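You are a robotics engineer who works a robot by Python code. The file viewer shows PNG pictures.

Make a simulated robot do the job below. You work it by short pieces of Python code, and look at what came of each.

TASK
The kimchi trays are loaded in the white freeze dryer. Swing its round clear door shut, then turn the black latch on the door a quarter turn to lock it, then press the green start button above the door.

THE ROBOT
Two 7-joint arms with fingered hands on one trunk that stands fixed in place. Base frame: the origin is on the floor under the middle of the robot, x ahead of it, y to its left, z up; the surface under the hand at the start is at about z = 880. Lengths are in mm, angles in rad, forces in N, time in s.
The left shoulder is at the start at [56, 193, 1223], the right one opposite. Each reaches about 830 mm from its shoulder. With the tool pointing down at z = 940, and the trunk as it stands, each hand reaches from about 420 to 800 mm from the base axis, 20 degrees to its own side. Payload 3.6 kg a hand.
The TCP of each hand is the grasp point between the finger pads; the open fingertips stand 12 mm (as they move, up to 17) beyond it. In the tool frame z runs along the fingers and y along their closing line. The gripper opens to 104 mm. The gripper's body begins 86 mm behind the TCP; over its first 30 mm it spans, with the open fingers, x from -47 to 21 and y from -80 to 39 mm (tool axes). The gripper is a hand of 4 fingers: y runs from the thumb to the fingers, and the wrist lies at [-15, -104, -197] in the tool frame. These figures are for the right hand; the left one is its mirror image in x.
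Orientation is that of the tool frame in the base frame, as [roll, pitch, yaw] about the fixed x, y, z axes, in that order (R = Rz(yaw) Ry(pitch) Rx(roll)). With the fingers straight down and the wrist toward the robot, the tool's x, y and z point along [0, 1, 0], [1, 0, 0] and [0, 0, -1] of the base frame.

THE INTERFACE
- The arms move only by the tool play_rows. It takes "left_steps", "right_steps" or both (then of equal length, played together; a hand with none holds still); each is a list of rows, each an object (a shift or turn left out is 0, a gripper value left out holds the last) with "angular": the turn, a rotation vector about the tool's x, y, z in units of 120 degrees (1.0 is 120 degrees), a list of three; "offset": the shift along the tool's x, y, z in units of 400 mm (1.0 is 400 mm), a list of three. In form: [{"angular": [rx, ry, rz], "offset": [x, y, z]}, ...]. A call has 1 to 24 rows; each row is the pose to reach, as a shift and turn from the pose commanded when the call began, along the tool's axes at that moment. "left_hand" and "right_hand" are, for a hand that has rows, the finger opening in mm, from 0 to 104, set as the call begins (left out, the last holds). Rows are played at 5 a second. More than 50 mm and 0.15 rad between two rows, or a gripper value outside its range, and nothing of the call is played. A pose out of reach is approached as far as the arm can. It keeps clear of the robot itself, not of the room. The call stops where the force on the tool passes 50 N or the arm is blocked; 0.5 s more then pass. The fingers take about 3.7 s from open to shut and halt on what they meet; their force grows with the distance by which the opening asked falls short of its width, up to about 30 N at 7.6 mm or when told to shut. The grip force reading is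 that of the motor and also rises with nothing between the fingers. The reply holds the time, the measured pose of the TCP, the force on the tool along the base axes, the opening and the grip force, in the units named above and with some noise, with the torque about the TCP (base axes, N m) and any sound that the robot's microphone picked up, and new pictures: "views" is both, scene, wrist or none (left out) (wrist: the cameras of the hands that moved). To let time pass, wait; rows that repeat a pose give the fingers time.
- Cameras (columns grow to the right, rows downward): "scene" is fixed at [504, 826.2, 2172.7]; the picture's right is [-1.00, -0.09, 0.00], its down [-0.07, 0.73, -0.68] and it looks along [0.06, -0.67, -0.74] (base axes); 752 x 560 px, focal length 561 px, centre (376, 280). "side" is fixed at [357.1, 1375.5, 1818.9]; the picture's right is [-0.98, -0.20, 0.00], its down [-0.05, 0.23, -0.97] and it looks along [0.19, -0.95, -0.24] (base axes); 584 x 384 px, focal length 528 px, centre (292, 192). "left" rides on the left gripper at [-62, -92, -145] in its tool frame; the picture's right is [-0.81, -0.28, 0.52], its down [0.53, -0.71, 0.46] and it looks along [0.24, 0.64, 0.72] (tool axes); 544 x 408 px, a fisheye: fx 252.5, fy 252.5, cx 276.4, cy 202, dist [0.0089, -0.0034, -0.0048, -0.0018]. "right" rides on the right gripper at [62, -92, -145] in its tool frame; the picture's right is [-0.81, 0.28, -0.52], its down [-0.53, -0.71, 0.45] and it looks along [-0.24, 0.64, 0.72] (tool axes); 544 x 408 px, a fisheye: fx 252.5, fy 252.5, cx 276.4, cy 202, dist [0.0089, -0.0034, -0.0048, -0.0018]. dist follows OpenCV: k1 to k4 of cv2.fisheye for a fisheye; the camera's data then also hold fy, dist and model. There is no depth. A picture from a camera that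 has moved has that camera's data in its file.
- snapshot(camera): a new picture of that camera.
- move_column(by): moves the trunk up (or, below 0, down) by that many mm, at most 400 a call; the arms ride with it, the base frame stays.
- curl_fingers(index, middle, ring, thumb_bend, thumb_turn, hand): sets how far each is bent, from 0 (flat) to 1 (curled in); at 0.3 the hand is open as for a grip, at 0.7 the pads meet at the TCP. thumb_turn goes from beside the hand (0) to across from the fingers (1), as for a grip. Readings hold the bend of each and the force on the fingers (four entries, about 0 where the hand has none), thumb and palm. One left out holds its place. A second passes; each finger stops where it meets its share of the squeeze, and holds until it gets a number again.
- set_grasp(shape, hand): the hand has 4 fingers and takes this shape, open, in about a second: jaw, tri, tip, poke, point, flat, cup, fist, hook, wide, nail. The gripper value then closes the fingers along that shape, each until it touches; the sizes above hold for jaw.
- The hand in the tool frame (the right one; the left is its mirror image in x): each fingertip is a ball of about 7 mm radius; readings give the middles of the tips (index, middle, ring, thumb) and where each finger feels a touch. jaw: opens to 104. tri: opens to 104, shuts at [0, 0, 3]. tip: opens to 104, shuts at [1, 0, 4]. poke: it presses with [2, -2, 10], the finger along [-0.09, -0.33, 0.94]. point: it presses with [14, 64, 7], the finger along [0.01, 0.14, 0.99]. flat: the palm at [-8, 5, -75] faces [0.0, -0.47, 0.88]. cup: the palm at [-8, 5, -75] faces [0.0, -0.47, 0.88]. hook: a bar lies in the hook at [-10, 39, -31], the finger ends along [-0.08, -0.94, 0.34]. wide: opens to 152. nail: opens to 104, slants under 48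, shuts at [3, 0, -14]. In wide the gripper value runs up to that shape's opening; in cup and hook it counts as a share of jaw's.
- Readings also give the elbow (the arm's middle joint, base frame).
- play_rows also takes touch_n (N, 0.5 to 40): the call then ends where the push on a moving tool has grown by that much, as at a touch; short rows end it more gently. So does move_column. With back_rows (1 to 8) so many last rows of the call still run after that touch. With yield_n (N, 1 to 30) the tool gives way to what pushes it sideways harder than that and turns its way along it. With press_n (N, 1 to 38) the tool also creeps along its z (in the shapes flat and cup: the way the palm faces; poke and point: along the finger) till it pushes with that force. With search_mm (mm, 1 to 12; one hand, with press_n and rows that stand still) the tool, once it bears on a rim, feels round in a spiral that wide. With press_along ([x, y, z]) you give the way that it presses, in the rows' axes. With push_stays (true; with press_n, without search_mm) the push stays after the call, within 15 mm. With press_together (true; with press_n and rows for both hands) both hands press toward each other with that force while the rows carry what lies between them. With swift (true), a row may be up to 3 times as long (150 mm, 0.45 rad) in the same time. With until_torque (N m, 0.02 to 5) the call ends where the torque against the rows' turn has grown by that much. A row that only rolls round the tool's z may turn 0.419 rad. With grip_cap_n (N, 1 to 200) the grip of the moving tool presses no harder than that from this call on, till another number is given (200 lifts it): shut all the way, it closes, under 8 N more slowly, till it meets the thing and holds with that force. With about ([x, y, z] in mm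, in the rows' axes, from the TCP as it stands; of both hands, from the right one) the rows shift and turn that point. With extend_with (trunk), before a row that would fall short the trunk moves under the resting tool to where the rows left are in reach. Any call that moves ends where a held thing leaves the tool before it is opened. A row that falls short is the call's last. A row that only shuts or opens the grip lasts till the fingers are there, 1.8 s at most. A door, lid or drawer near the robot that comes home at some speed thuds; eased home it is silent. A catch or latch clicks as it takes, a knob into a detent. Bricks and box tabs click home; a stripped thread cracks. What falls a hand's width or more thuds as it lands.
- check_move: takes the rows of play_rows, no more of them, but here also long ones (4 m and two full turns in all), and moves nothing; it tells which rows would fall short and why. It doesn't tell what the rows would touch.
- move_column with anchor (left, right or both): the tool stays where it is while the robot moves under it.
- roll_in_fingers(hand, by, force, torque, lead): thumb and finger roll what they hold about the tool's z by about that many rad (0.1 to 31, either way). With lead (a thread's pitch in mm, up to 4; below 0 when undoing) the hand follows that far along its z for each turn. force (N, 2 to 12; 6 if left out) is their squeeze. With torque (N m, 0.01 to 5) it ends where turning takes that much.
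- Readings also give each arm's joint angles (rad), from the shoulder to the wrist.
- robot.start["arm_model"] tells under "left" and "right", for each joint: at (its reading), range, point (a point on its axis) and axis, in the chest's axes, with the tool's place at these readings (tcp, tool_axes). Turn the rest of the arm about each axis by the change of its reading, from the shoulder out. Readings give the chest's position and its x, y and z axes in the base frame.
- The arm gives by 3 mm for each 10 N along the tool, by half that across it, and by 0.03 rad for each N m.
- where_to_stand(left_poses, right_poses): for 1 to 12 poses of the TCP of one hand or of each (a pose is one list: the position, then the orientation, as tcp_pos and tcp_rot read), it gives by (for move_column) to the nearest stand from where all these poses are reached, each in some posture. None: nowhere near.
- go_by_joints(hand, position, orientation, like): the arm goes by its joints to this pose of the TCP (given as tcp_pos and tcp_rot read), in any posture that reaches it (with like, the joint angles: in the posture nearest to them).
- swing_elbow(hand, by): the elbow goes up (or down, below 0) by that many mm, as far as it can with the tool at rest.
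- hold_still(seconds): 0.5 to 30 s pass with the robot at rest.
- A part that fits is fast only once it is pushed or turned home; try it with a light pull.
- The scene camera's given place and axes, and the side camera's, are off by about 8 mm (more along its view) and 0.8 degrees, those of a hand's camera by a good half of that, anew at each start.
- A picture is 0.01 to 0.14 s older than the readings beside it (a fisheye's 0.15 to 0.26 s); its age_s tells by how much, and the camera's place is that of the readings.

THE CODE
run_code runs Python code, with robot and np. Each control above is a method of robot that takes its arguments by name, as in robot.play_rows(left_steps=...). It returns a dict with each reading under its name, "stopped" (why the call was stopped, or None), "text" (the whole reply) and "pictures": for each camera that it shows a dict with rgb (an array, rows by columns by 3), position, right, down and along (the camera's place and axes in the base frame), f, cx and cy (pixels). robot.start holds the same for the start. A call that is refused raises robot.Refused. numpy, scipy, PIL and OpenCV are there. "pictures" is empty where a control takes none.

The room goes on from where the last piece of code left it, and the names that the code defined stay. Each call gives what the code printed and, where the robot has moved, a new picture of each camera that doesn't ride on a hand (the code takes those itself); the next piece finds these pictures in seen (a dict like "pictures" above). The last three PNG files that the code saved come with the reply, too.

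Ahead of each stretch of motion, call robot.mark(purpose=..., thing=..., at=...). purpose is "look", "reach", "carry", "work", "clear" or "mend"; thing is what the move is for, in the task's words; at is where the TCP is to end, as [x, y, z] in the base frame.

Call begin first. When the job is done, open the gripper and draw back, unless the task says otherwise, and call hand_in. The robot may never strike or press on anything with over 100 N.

Request:
begin()

```text
The code runs in /workdir/runs/start0.
clock: 0.0
left_tcp_pos: [446.1, 192.2, 1476.0]
left_tcp_rot: [3.141, 0.001, 1.572]
left_ft_force: [-0.8, 0.9, -0.6]
left_torque: [-0.02, -0.02, -0.02]
left_finger_gap: 103.5
left_grasp_force: 0.1
left_shape: jaw
left_bend: [0.3, 0.3, 0.3, 0.3, 0.97]
left_finger forces: [0.0, 0.1, 0.0, 0.0, 0.0, 0.0]
left_fingertips: [[-6.4, 58.5, 2.6], [11.0, 58.5, 4.5], [28.2, 60.3, 0.6], [-0.1, -59.1, 1.9]]
left_joint angles: [2.819, 0.569, -1.274, 1.168, -1.567, 2.011, -2.515]
left_elbow: [233.7, 338.6, 1439.0]
right_tcp_pos: [467.5, -192.7, 1475.7]
right_tcp_rot: [-3.141, -0.001, 1.57]
right_ft_force: [0.9, 0.5, -0.3]
right_torque: [-0.03, 0.03, -0.04]
right_finger_gap: 103.6
right_grasp_force: 0.1
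right_shape: jaw
right_bend: [0.3, 0.3, 0.3, 0.3, 0.97]
right_finger forces: [0.1, 0.0, 0.1, 0.0, 0.0, 0.0]
right_fingertips: [[5.8, 57.9, 3.0], [-11.2, 58.1, 4.2], [-27.7, 58.6, 0.4], [-0.6, -59.3, 2.1]]
right_joint angles: [2.775, 0.524, -1.225, 1.086, 1.494, -2.011, 0.572]
right_elbow: [250.1, -322.2, 1432.2]
trunk travel left (down, up): [-452.0, 84.0]
chest position: [37.5, -0.2, 1230.9]
chest axes: [[0.9208, 0.0, -0.3901], [0.0, 1.0, 0.0], [0.3901, 0.0, 0.9208]]
at 0 s; pictures: scene, side
```

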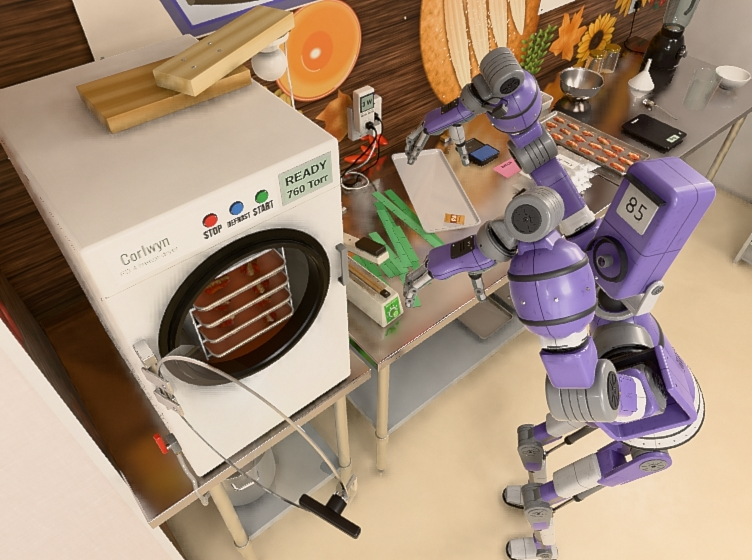

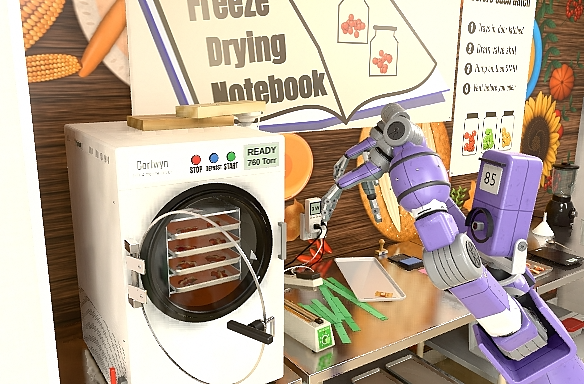

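```python
from PIL import Image
import json
print(robot.start.keys())
print(robot.start['arm_model'])
P={}
for c in ['scene','side','left','right']:
    r=robot.snapshot(camera=c)
    P[c]=r['pictures'][c]
    print(c,{k:v for k,v in P[c].items() if k!='rgb'})
def crop(p,box,s,name):
    im=Image.fromarray(p['rgb']).crop(box)
    im=im.resize((int(im.width*s),int(im.height*s)),Image.BICUBIC); im.save(name)
crop(P['scene'],(100,140,400,560),3,'a.png')
crop(P['side'],(100,130,320,384),4.5,'b.png')
crop(P['left'],(0,0,544,408),2,'c.png')
```

```text
dict_keys(['stopped', 'text', 'clock', 'left_tcp_pos', 'left_tcp_rot', 'left_ft_force', 'left_torque', 'left_finger_gap', 'left_grasp_force', 'left_shape', 'left_bend', 'left_finger forces', 'left_fingertips', 'left_joint angles', 'left_elbow', 'right_tcp_pos', 'right_tcp_rot', 'right_ft_force', 'right_torque', 'right_finger_gap', 'right_grasp_force', 'right_shape', 'right_bend', 'right_finger forces', 'right_fingertips', 'right_joint angles', 'right_elbow', 'trunk travel left (down, up)', 'chest position', 'chest axes', 'pictures', 'arm_model'])
{'left': {'at': [2.81923, 0.56863, -1.27357, 1.1678, -1.56783, 2.00992, -2.51432], 'range': [[-1.15192, 2.96706], [-0.40143, 2.56563], [-2.56563, 2.56563], [0.03491, 2.51327], [-2.86234, 2.86234], [-2.00713, 2.00713], [-3.00197, 3.00197]], 'point': [[20.0, 124.6, 0.0], [20.0, 192.6, 0.0], [45.0, 243.0, 74.8], [99.9, 337.1, 266.3], [108.3, 311.9, 359.3], [108.1, 208.1, 525.3], [155.8, 208.1, 497.8]], 'axis': [[0.0, -1.0, 0.0], [-0.9485, 0.0, 0.3168], [-0.2669, -0.5384, -0.7993], [0.9569, -0.2469, -0.1533], [0.0009, 0.53, -0.848], [0.2934, 0.8105, 0.5069], [-0.8657, 0.0002, 0.5006]], 'slides': [False, False, False, False, False, False, False], 'tcp': [281.3, 193.0, 384.5], 'tool_axes': [[-0.0006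, 1.0, -0.0015], [0.9208, 0.0012, 0.39], [0.3901, -0.0012, -0.9208]]}, 'right': {'at': [2.77525, 0.5229, -1.22522, 1.08559, 1.49435, -2.0101, 0.5716], 'range': [[-1.15192, 2.96706], [-0.40143, 2.56563], [-2.56563, 2.56563], [0.03491, 2.51327], [-2.86234, 2.86234], [-2.00713, 2.00713], [-3.00197, 3.00197]], 'point': [[20.0, -124.6, 0.0], [20.0, -192.6, 0.0], [49.0, -239.4, 75.7], [112.5, -324.6, 268.7], [123.8, -303.6, 362.4], [126.5, -208.0, 533.3], [174.1, -208.0, 505.7]], 'axis': [[0.0, -1.0, 0.0], [0.9336, 0.0, -0.3582], [0.3103, -0.4994, 0.8089], [-0.939, -0.2935, 0.1791], [0.0138, 0.4882, 0.8726], [0.2709, -0.8419, 0.4667], [0.8653, 0.0005, -0.5013]], 'slides': [False, False, False, False, False, False, False], 'tcp': [299.5, -192.8, 392.3], 'tool_axes': [[0.0004, 1.0, 0.0016], [0.9211, -0.001, 0.3894], [0.3894, 0.0014, -0.9211]]}}
scene {'position': array([ 504. ,  826.2, 2172.7]), 'right': array([-0.9961, -0.0881,  0.    ]), 'down': array([-0.065 ,  0.7342, -0.6759]), 'along': array([ 0.0596, -0.6732, -0.737 ]), 'f': 561.3, 'cx': 376.0, 'cy': 280.0, 'age_s': 0.034}
side {'position': array([ 357.1, 1375.5, 1818.9]), 'right': array([-0.9805, -0.1964,  0.    ]), 'down': array([-0.0464,  0.2319, -0.9716]), 'along': array([ 0.1908, -0.9527, -0.2365]), 'f': 527.5, 'cx': 292.0, 'cy': 192.0, 'age_s': 0.02}
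left {'position': array([ 355.6,  131.2, 1621.8]), 'right': array([-0.2749, -0.8104, -0.5174]), 'down': array([-0.7134,  0.5327, -0.4553]), 'along': array([ 0.6446,  0.2439, -0.7246]), 'f': 252.5, 'cx': 276.4, 'cy': 202.0, 'fy': 252.5, 'dist': array([ 0.0089, -0.0034, -0.0048, -0.0018]), 'model': 'fisheye', 'age_s': 0.168}
right {'position': array([ 376. , -132. , 1619.8]), 'right': array([ 0.2755, -0.8111,  0.516 ]), 'down': array([-0.7129, -0.5325, -0.4563]), 'along': array([ 0.6449, -0.2422, -0.7249]), 'f': 252.5, 'cx': 276.4, 'cy': 202.0, 'fy': 252.5, 'dist': array([ 0.0089, -0.0034, -0.0048, -0.0018]), 'model': 'fisheye', 'age_s': 0.183}
at 0 s; pictures: a.png, b.png, c.png
```

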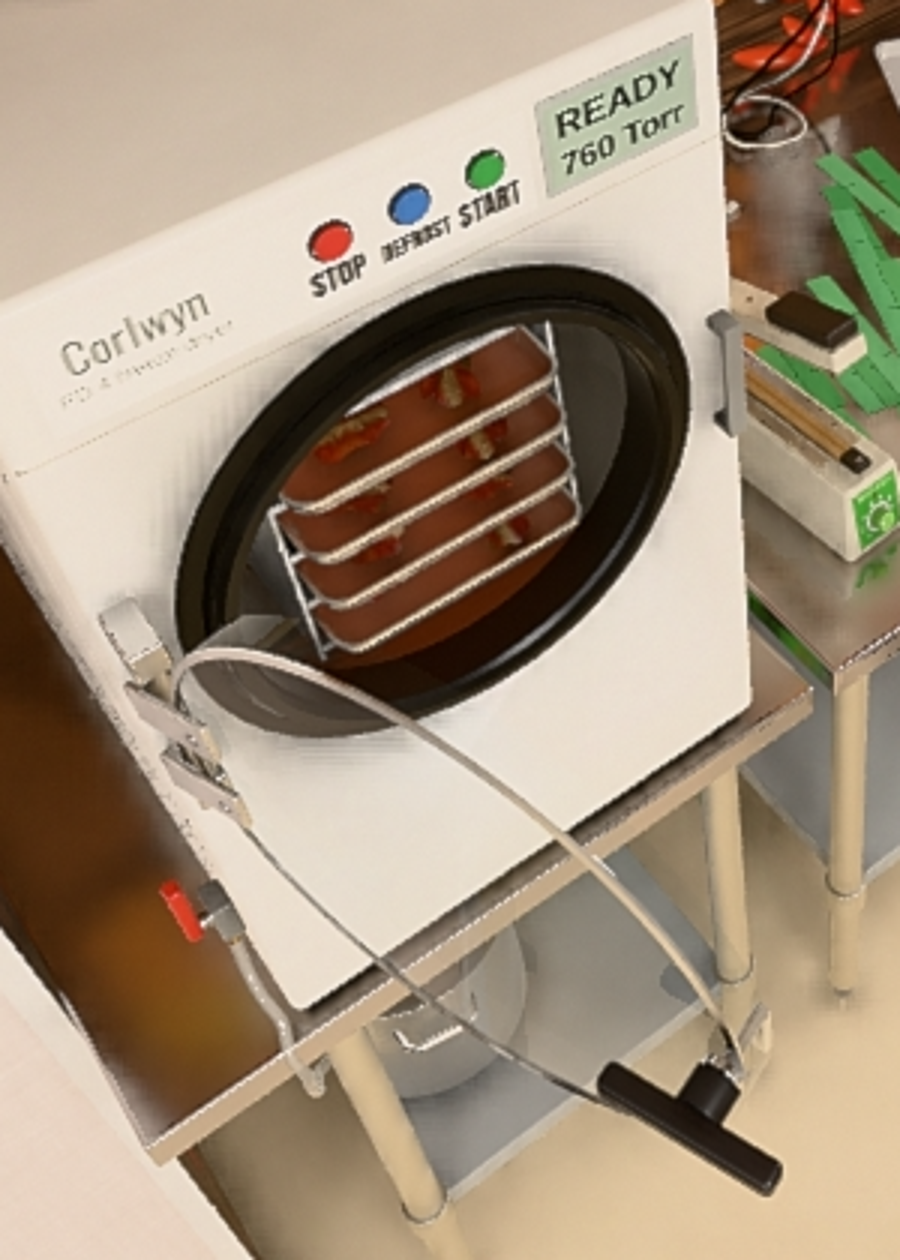

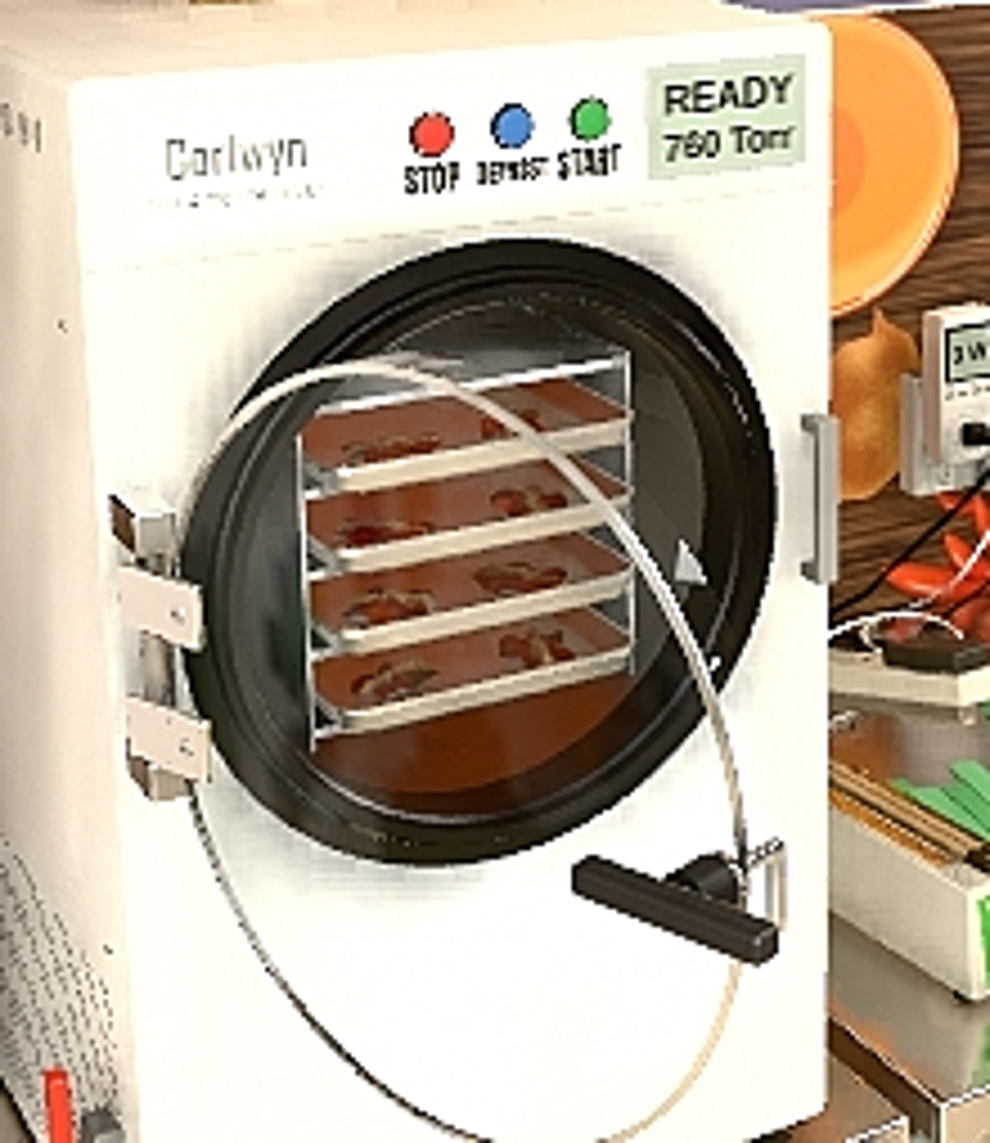

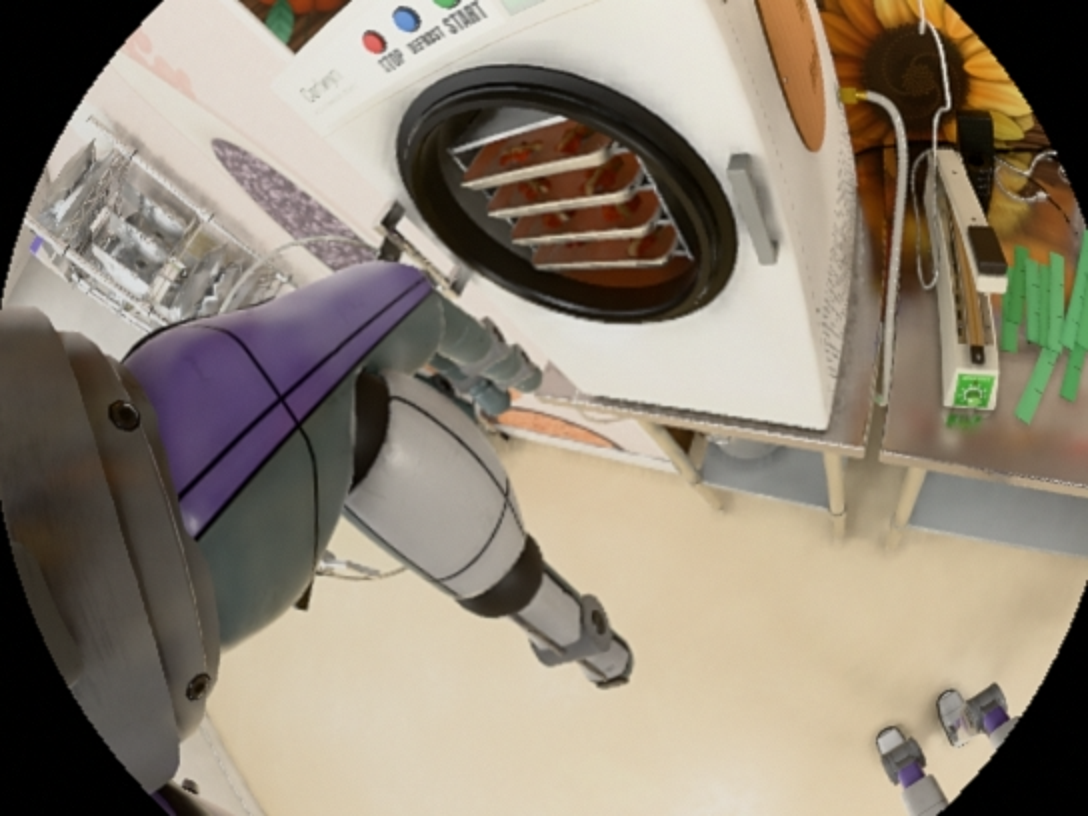

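```python
import cv2
def ray(p,u,v):
    if p.get('model')=='fisheye':
        K=np.array([[p['f'],0,p['cx']],[0,p['fy'],p['cy']],[0,0,1.]])
        x=(u-p['cx'])/p['f']; y=(v-p['cy'])/p['fy']
        rd=np.hypot(x,y); th=rd; k=p['dist']
        for _ in range(30):
            th=rd/(1+k[0]*th**2+k[1]*th**4+k[2]*th**6+k[3]*th**8)
        s=np.sin(th)/max(rd,1e-9)
        d=p['right']*x*s+p['down']*y*s+p['along']*np.cos(th)
    else:
        d=p['right']*(u-p['cx'])/p['f']+p['down']*(v-p['cy'])/p['f']+p['along']
    return np.array(p['position']),d/np.linalg.norm(d)
def proj(p,X):
    d=np.array(X,float)-p['position']
    x,y,z=d@p['right'],d@p['down'],d@p['along']
    if p.get('model')=='fisheye':
        r=np.hypot(x,y); th=np.arctan2(r,z); k=p['dist']
        rd=th*(1+k[0]*th**2+k[1]*th**4+k[2]*th**6+k[3]*th**8)
        return np.array([p['cx']+p['f']*rd*x/r,p['cy']+p['fy']*rd*y/r])
    return np.array([p['cx']+p['f']*x/z,p['cy']+p['f']*y/z])
def tri(obs):
    A=np.zeros((3,3));b=np.zeros(3);R=[]
    for p,(u,v) in obs:
        o,d=ray(p,u,v);M=np.eye(3)-np.outer(d,d);A+=M;b+=M@o;R.append((o,M))
    X=np.linalg.solve(A,b)
    return X.round(1),[round(float(np.linalg.norm(M@(X-o))),1) for o,M in R]
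sc=lambda u,v:(P['scene'],(100+u/3-.5,140+v/3-.5))
sd=lambda u,v:(P['side'],(100+u/4.5-.5,130+v/4.5-.5))
lf=lambda u,v:(P['left'],(u/2-.5,v/2-.5))
pts={'red':[sc(330,241),sd(432,135),lf(374,41)],
'blue':[sc(409,204),sd(512,126),lf(406,19)],
'green':[sc(484,169),sd(589,119)],
'keeper_top':[sc(733,318),sd(828,418),lf(738,168)],
'keeper_bot':[sc(736,434),sd(828,582),lf(768,262)],
'hA':[sc(606,1080),sd(578,876)],
'hB':[sc(772,1178),sd(765,945)],
'botR':[sc(750,706),sd(827,1110),lf(826,429)],
'topR':[sc(712,0),sd(829,25)],
'hingetop':[sc(140,650),sd(152,512)],
}
for k,o in pts.items(): print(k,tri(o), tri(o[:2]))
crop(P['right'],(0,0,544,408),2,'c.png')
crop(P['scene'],(280,460,380,550),10,'a.png')
crop(P['side'],(215,300,290,360),13,'b.png')
```

```text
red (array([ 831. ,  178.1, 1591.8]), [11.2, 5.4, 10.4]) (array([ 824. ,  196.2, 1594.9]), [5.2, 5.2])
blue (array([ 797.2,  144.7, 1591.5]), [11.2, 5.7, 9.8]) (array([ 790.4,  164.8, 1595.7]), [5.2, 5.2])
green (array([ 757.4,  132.4, 1595.3]), [5.0, 5.0]) (array([ 757.4,  132.4, 1595.3]), [5.0, 5.0])
keeper_top (array([ 647.3,   16.1, 1393.1]), [10.2, 5.9, 7.2]) (array([ 643.1,   36.9, 1401.5]), [5.5, 5.5])
keeper_bot (array([ 648.8,   19.5, 1286.2]), [13.0, 4.9, 9.6]) (array([ 642.4,   48.7, 1301. ]), [4.1, 4.1])
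hA (array([ 645.6,  518.9, 1347.3]), [4.6, 4.6]) (array([ 645.6,  518.9, 1347.3]), [4.6, 4.6])
hB (array([ 558.3,  556.8, 1346.4]), [3.2, 3.2]) (array([ 558.3,  556.8, 1346.4]), [3.2, 3.2])
botR (array([655.6,  -5.2, 897.5]), [14.7, 7.4, 8.9]) (array([648.1,  30.7, 928.4]), [4.4, 4.4])
topR (array([ 645.3,   25.1, 1637. ]), [4.4, 4.4]) (array([ 645.3,   25.1, 1637. ]), [4.4, 4.4])
hingetop (array([ 922. ,  343.4, 1426.4]), [4.9, 4.9]) (array([ 922. ,  343.4, 1426.4]), [4.9, 4.9])
at 0 s; pictures: c.png, a.png, b.png
```

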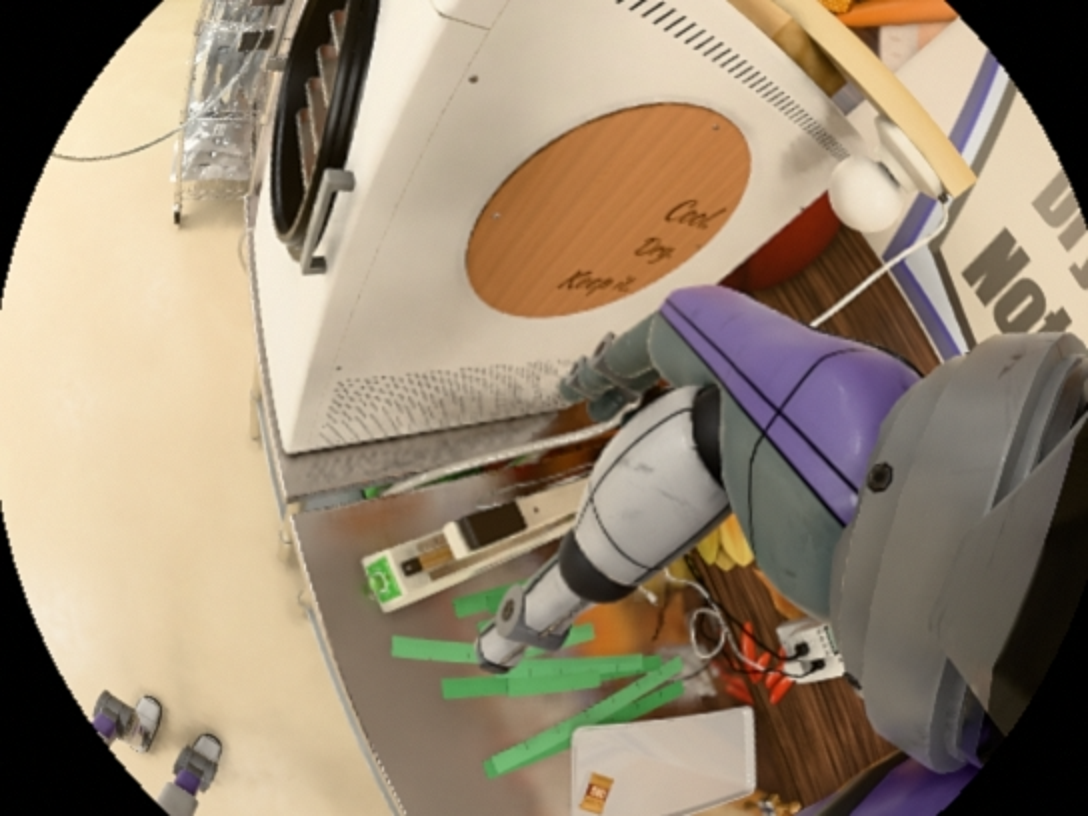

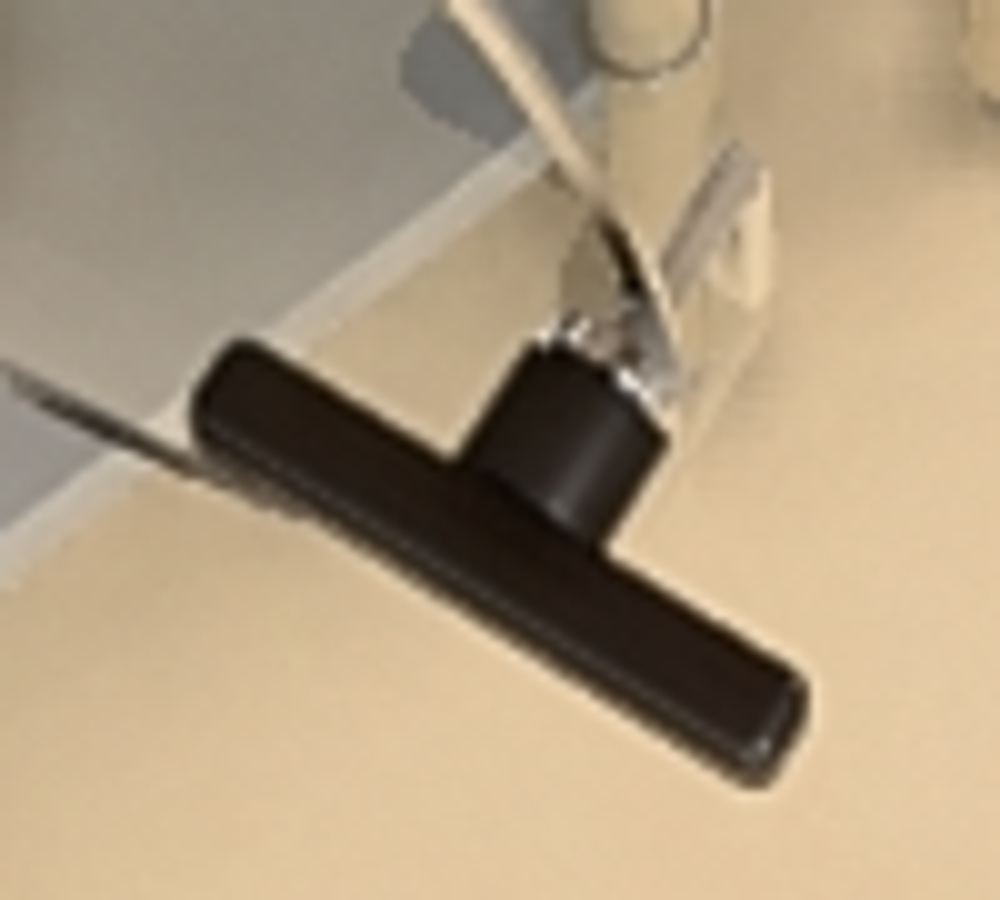

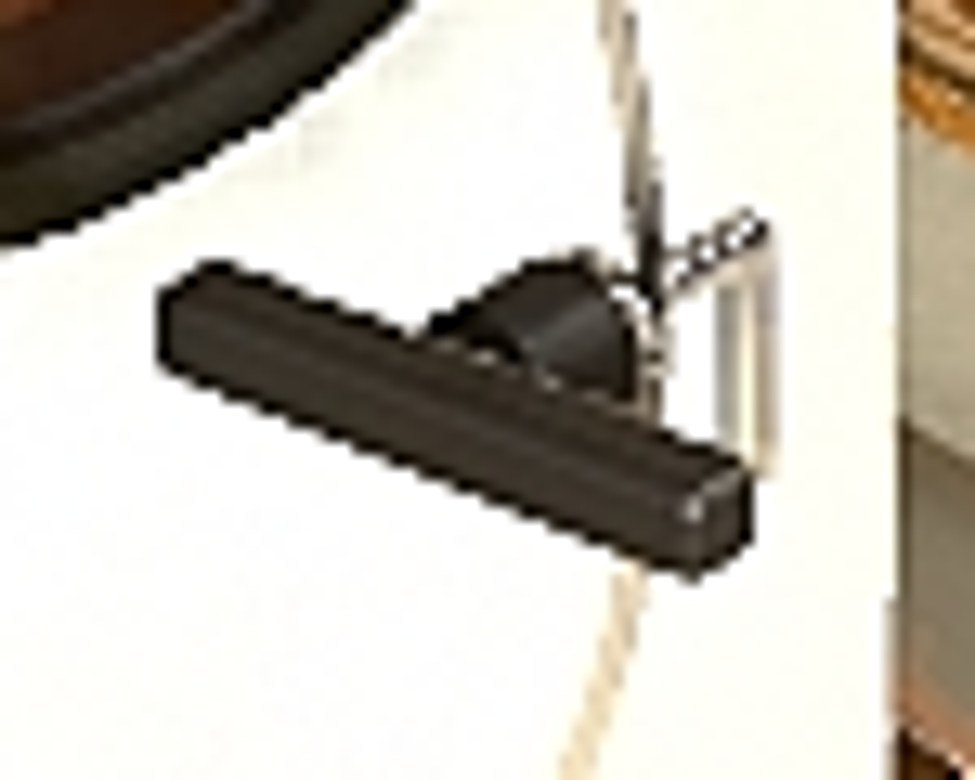

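```python
def grid(p,box,s,name=None,step=10,pts=None):
    from PIL import ImageDraw
    im=Image.fromarray(p['rgb']).crop(box)
    im=im.resize((int(im.width*s),int(im.height*s)),Image.BICUBIC)
    d=ImageDraw.Draw(im)
    for x in range((box[0]//step+1)*step,box[2],step):
        X=(x-box[0]+.5)*s; d.line([(X,0),(X,8)],fill=(0,255,255)); d.text((X+2,8),str(x),fill=(0,200,255))
    for y in range((box[1]//step+1)*step,box[3],step):
        Y=(y-box[1]+.5)*s; d.line([(0,Y),(8,Y)],fill=(0,255,255)); d.text((10,Y-4),str(y),fill=(0,200,255))
    if pts is not None:
        for X in pts:
            u,v=proj(p,X); U=(u-box[0]+.5)*s;V=(v-box[1]+.5)*s
            d.ellipse([U-2,V-2,U+2,V+2],fill=(0,255,0))
    if name: im.save(name)
    return im
from scipy.spatial.transform import Rotation as Rot
def Rm(rpy): return Rot.from_euler('xyz',rpy).as_matrix()
def tips(r,h): return np.array(r[h+'_tcp_pos'])+np.array(r[h+'_fingertips'])@Rm(r[h+'_tcp_rot']).T
T=np.vstack([tips(robot.start,'left'),tips(robot.start,'right')])
print(T)
grid(P['scene'],(390,120,510,320),6,'a.png',pts=T)
grid(P['side'],(300,150,410,250),9,'b.png',pts=T)
a=grid(P['scene'],(120,325,200,430),8);b=grid(P['side'],(115,225,165,330),8)
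im=Image.new('RGB',(a.width+b.width,a.height));im.paste(a,(0,0));im.paste(b,(a.width,0));im.save('c.png')
```

```text
[[ 504.60919484  185.86785922 1473.44107197]
 [ 504.58937927  203.26593927 1471.52367326]
 [ 506.36635844  220.4719831  1475.4075374 ]
 [ 387.00130193  192.0269294  1474.06507548]
 [ 525.40281462 -186.94307632 1472.6714874 ]
 [ 525.58856675 -203.94202101 1471.45436969]
 [ 526.07767617 -220.44620719 1475.23757079]
 [ 408.19830849 -193.2507115  1473.63454576]]
at 0 s; pictures: a.png, b.png, c.png
```

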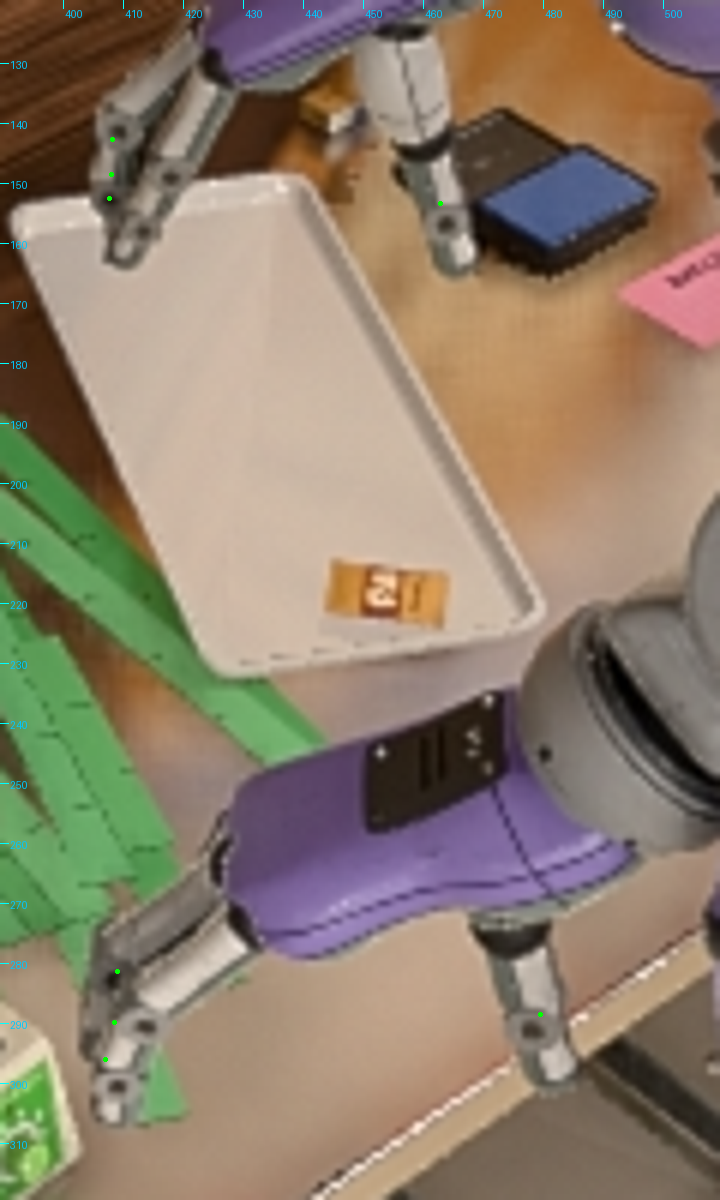

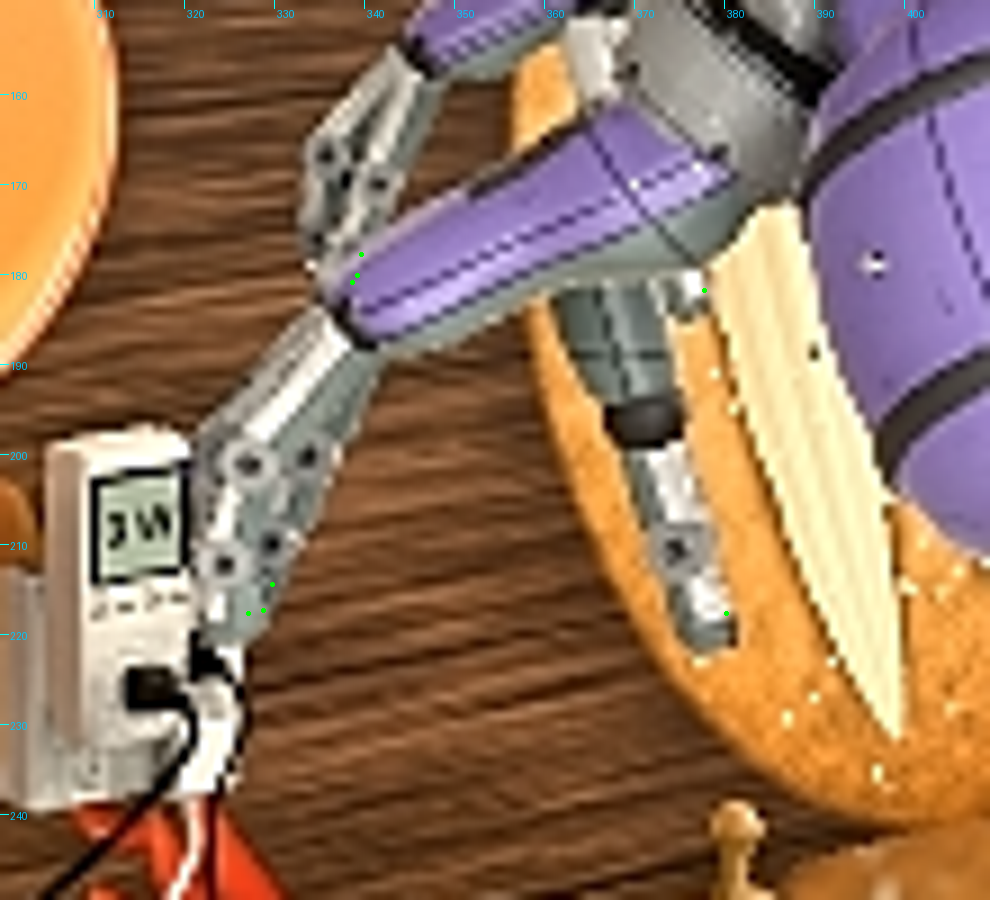

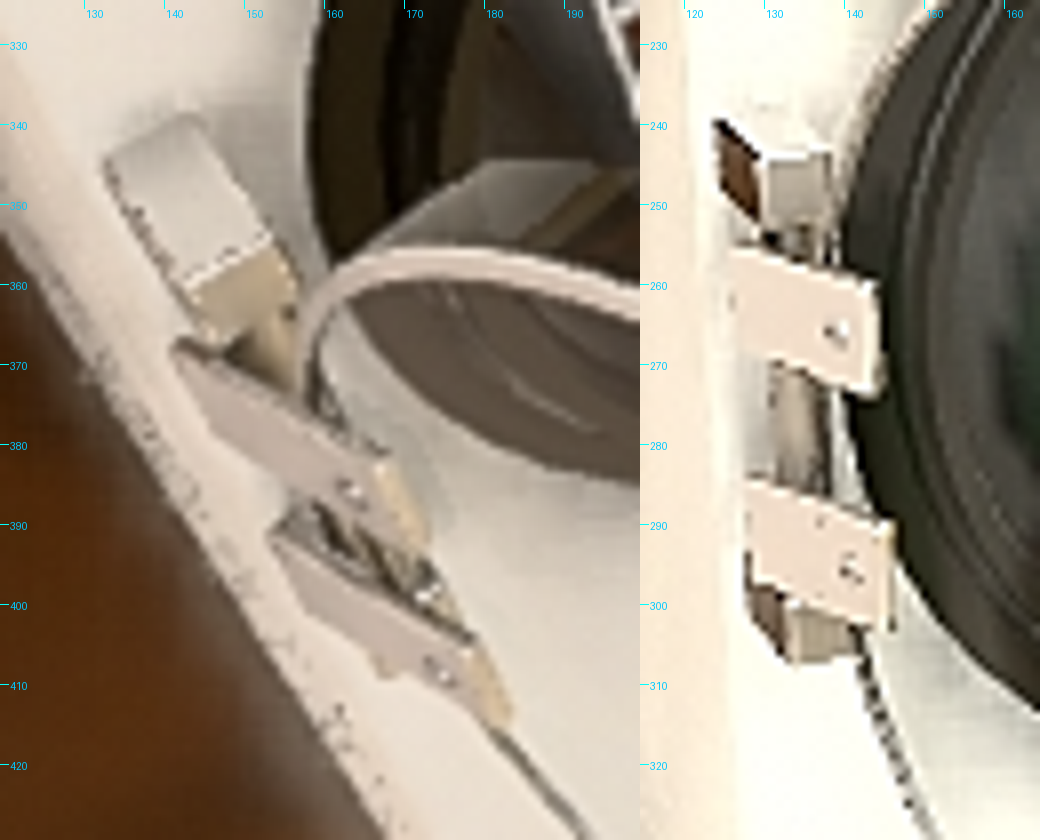

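```python
grid(P['left'],(160,0,420,220),4.5,'a.png')
grid(P['right'],(90,0,310,320),3.6,'b.png')
a=grid(P['scene'],(270,120,420,400),4);b=grid(P['side'],(230,125,350,384),4)
im=Image.new('RGB',(a.width+b.width,a.height));im.paste(a,(0,0));im.paste(b,(a.width,0));im.save('c.png')
```

```text
at 0 s; pictures: a.png, b.png, c.png
```

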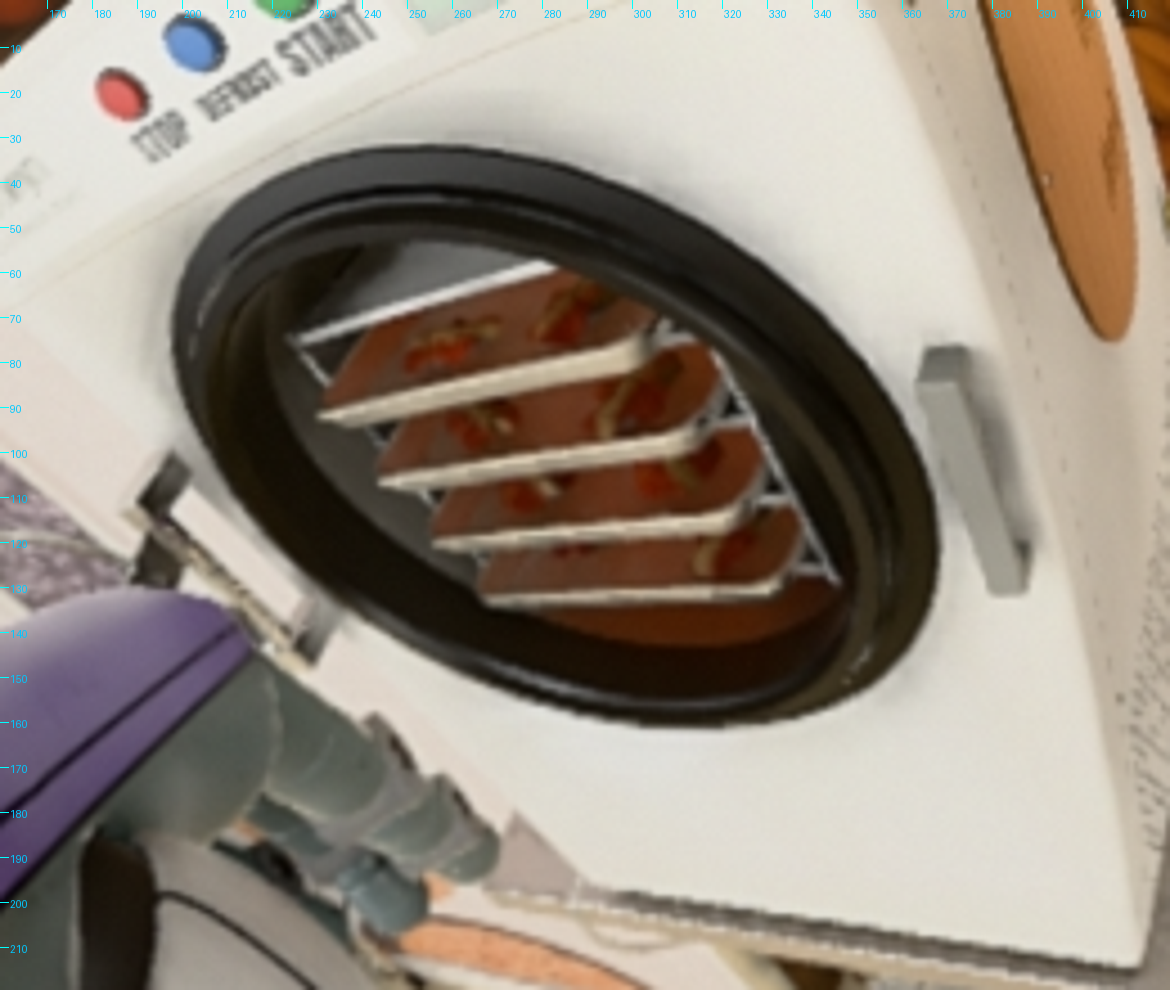

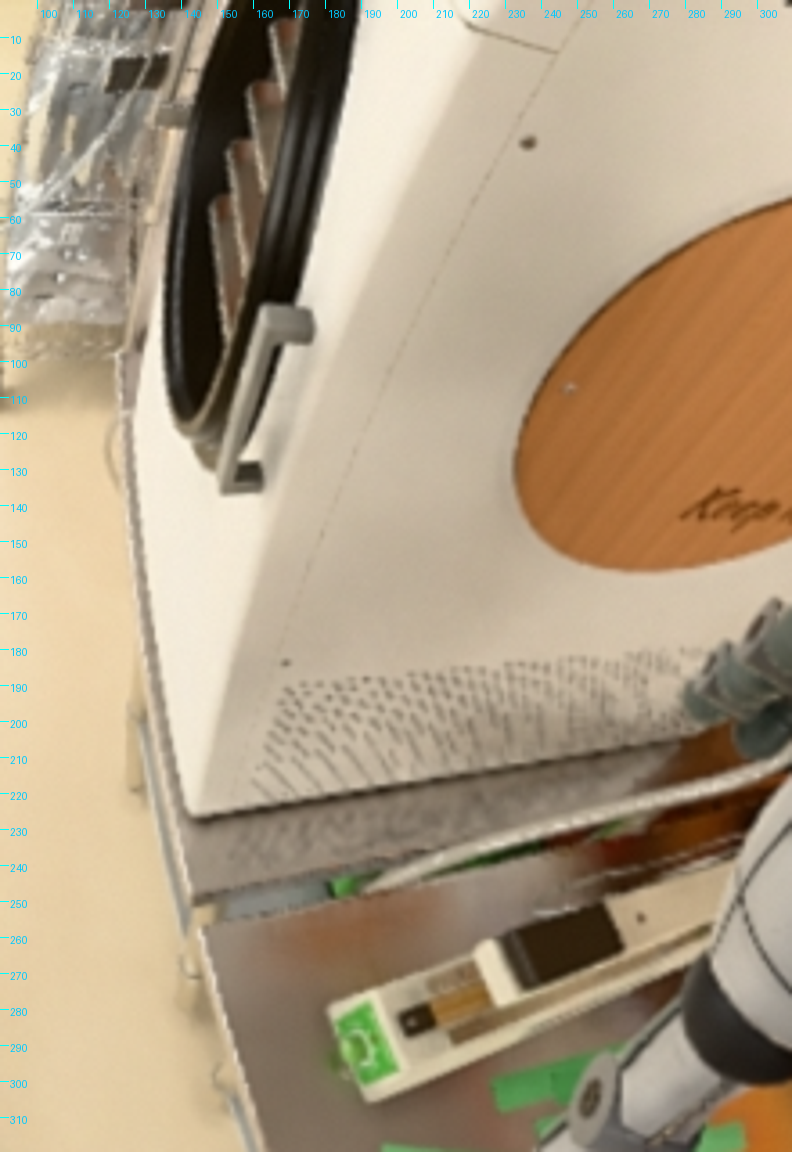

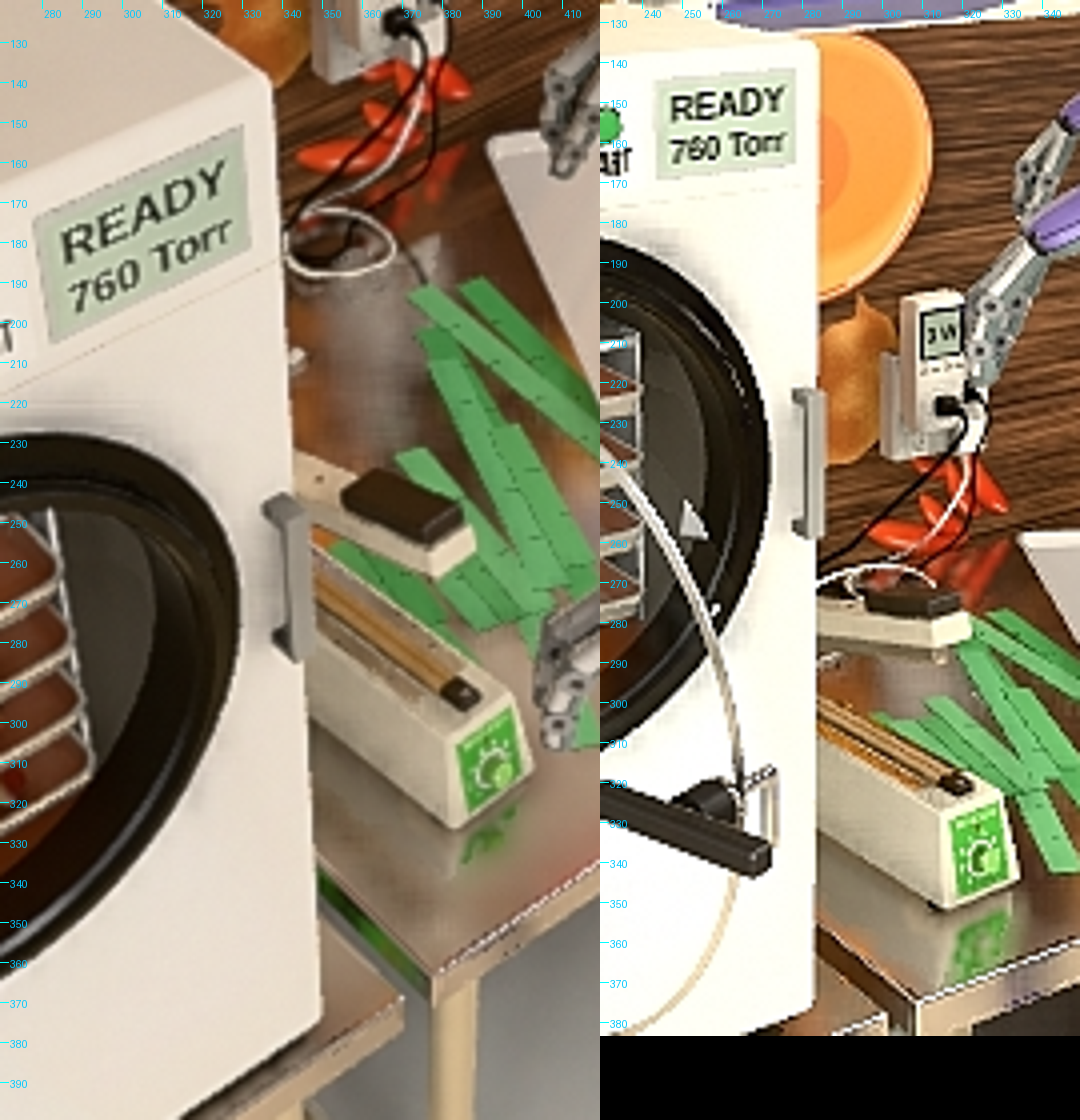

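```python
from scipy.optimize import least_squares
def px(box,s,U,V): return (box[0]+U/s-.5,box[1]+V/s-.5)
S4=lambda U,V:('scene',px((270,120),4,U,V)); D4=lambda U,V:('side',px((230,125),4,U-600,V))
L4=lambda U,V:('left',px((160,0),4.5,U,V)); R4=lambda U,V:('right',px((90,0),3.6,U,V))
L2=lambda U,V:('left',px((0,0),2,U,V)); R2=lambda U,V:('right',px((0,0),2,U,V))
S3=lambda U,V:('scene',px((100,140),3,U,V)); D45=lambda U,V:('side',px((100,130),4.5,U,V))
S8=lambda U,V:('scene',px((120,325),8,U,V)); D8=lambda U,V:('side',px((115,225),8,U-640,V))
S10=lambda U,V:('scene',px((280,460),10,U,V)); D13=lambda U,V:('side',px((215,300),13,U,V))
S6=lambda U,V:('scene',px((390,120),6,U,V)); D9=lambda U,V:('side',px((300,150),9,U,V))
OBS={
'red':[S3(330,241),D45(432,135),L4(120,95)],
'blue':[S3(409,204),D45(512,126),L4(192,43)],
'green':[S3(484,169),D45(589,119)],
'kTL':[L4(918,381),S4(284,526),D4(807,393),R4(261,305)],
'kTR':[L4(956,380),S4(305,514),D4(823,391)],
'kBL':[L4(991,594),S4(295,661),D4(809,539)],
'kBR':[L4(1026,593),S4(312,651),D4(825,536),R4(223,493)],
'knob':[S4(492,770),D4(985,860),L2(976,394),R4(350,1054)],
'tc1':[S4(432,975),D4(917,1000),L2(880,452),R4(200,928)],
'tc2':[S4(404,997),D4(886,1014),L2(866,447),R4(190,897)],
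'pack':[S6(386,594),('side',(385,294.5)),R2(595,793)],
'hTL':[S8(186,286),D8(766,158),L4(124,510)],
'hTR':[S8(272,241),D8(830,152),L4(137,503)],
'hTLb':[S8(102,160),D8(714,120)],
'scr1':[S8(351,490),D8(838,331)],
'scr2':[S8(442,670),D8(852,570)],
'hB':[S10(762,748),D13(692,507)],
'hA':[S10(200,405),D13(165,295)],
'tongueTop':[S10(748,160),D13(755,222)],
'tongueBot':[S10(750,305),D13(755,472)],
'dTL':[S4(33,218),D4(654,82)],'dTR':[S4(243,125),D4(795,68)],'dBR':[S4(250,248),D4(795,163)],'dBL':[S4(51,343),D4(658,181),L4(420,35)],
'rackTL':[S3(271,510),D45(299,418),L4(291,340)],
}
FIX=[(T[7],S6(457,259)),(T[3],S6(553,1072)),(T[2],S6(113,1105)),(T[4],S6(122,252)),(T[3],D9(708,628)),(T[7],D9(686,298)),(T[2],D9(222,622)),
(T[3],L2(610,662)),(T[0],L2(524,378)),(T[7],R2(497,648)),(T[4],R2(577,385))]
cams=['scene','side','left','right']
def adj(p,d):
    q=dict(p);R=Rot.from_rotvec(d[3:]).as_matrix()
    q['position']=p['position']+d[:3]
    for k in('right','down','along'): q[k]=R@p[k]
    return q
names=list(OBS)
X0=np.concatenate([np.zeros(24)]+[tri([(P[c],uv) for c,uv in OBS[n]])[0] for n in names])
def res(x):
    C={c:adj(P[c],x[6*i:6*i+6]) for i,c in enumerate(cams)};r=[]
    for i,c in enumerate(cams):
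        k=1 if i<2 else .55
        r+=list(x[6*i:6*i+3]/(6*k))+list(x[6*i+3:6*i+6]/(.01*k))
    for j,n in enumerate(names):
        for c,uv in OBS[n]: r+=list((proj(C[c],x[24+3*j:27+3*j])-uv)/.7)
    for X,(c,uv) in FIX: r+=list((proj(C[c],X)-uv)/(.8 if c in('scene','side') else 2.5))
    return np.array(r)
s=least_squares(res,X0,loss='soft_l1',x_scale='jac')
print(s.cost,s.x[:24].reshape(4,6).round(4))
C={c:adj(P[c],s.x[6*i:6*i+6]) for i,c in enumerate(cams)}
W={n:s.x[24+3*j:27+3*j] for j,n in enumerate(names)}
for n in names: print(n,W[n].round(1),[np.round(np.linalg.norm(proj(C[c],W[n])-uv),1) for c,uv in OBS[n]])
for X,(c,uv) in FIX: print(c,(proj(C[c],X)-uv).round(1))
```

```text
51.87733281903167 [[ 4.0747e+00 -1.7598e+00  8.5741e+00 -8.1000e-03  2.1000e-03  3.4000e-03]
 [-6.5060e-01 -3.0405e+00  4.5800e-01 -1.4000e-03  6.4000e-03 -2.3000e-03]
 [ 2.0961e+00 -8.7160e-01 -5.3072e+00  2.3000e-03  4.9000e-03  1.9000e-03]
 [-3.5641e+00  1.5742e+00  4.1535e+00 -2.9000e-03 -9.4000e-03  2.2000e-03]]
red [ 832.5  172.5 1591.7] [np.float64(0.2), np.float64(0.4), np.float64(0.1)]
blue [ 798.8  138.5 1591.8] [np.float64(0.2), np.float64(0.3), np.float64(0.1)]
green [ 765.9  102.8 1590.4] [np.float64(0.0), np.float64(0.0)]
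kTL [ 651.6   18.2 1392.6] [np.float64(0.3), np.float64(0.5), np.float64(0.9), np.float64(0.4)]
kTR [ 642.1    9.3 1392.9] [np.float64(0.2), np.float64(0.3), np.float64(0.6)]
kBL [ 649.8   20.5 1290.7] [np.float64(0.3), np.float64(0.7), np.float64(0.3)]
kBR [ 642.7    8.6 1288.5] [np.float64(0.6), np.float64(0.1), np.float64(0.7), np.float64(1.0)]
knob [ 550.6 -224.8  919.7] [np.float64(0.7), np.float64(0.1), np.float64(1.0), np.float64(2.7)]
tc1 [581.7 -65.6 883.1] [np.float64(0.2), np.float64(0.3), np.float64(1.2), np.float64(0.6)]
tc2 [600.7 -47.5 881. ] [np.float64(0.4), np.float64(0.8), np.float64(0.5), np.float64(0.4)]
pack [ 369.5 -685.2  894.4] [np.float64(0.5), np.float64(1.0), np.float64(0.4)]
hTL [ 934.7  330.4 1417.8] [np.float64(0.3), np.float64(0.6), np.float64(0.4)]
hTR [ 921.2  318.4 1418.3] [np.float64(0.2), np.float64(0.3), np.float64(0.5)]
hTLb [ 964.2  302.3 1418.7] [np.float64(0.3), np.float64(0.4)]
scr1 [ 904.3  351.  1377.3] [np.float64(0.0), np.float64(0.0)]
scr2 [ 904.3  351.4 1305.1] [np.float64(0.1), np.float64(0.2)]
hB [ 560.6  546.4 1344.2] [np.float64(0.1), np.float64(0.1)]
hA [ 649.3  505.8 1345.6] [np.float64(0.0), np.float64(0.1)]
tongueTop [ 572.7  459.2 1342. ] [np.float64(0.1), np.float64(0.1)]
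tongueBot [ 572.   466.4 1304.8] [np.float64(0.4), np.float64(0.6)]
dTL [ 740.5   73.3 1615. ] [np.float64(0.1), np.float64(0.1)]
dTR [6.6300e+02 3.0000e-01 1.6165e+03] [np.float64(0.3), np.float64(0.5)]
dBR [ 662.9    3.2 1552.3] [np.float64(0.2), np.float64(0.3)]
dBL [ 738.2   81.3 1553.2] [np.float64(0.7), np.float64(0.7), np.float64(0.3)]
rackTL [ 895.4  203.5 1434.2] [np.float64(12.5), np.float64(3.3), np.float64(4.6)]
scene [-0.7 -0.3]
scene [-0.3 -0.4]
scene [0.9 1.4]
scene [ 0.2 -0.1]
side [-0.5 -0.5]
side [-0.2  0.1]
side [ 0.3 -0.1]
left [-1.8 -1.2]
left [1.3 0.1]
right [0.4 1.4]
right [-1.8  0.7]
at 0 s; pictures: none, as the robot has not moved
```

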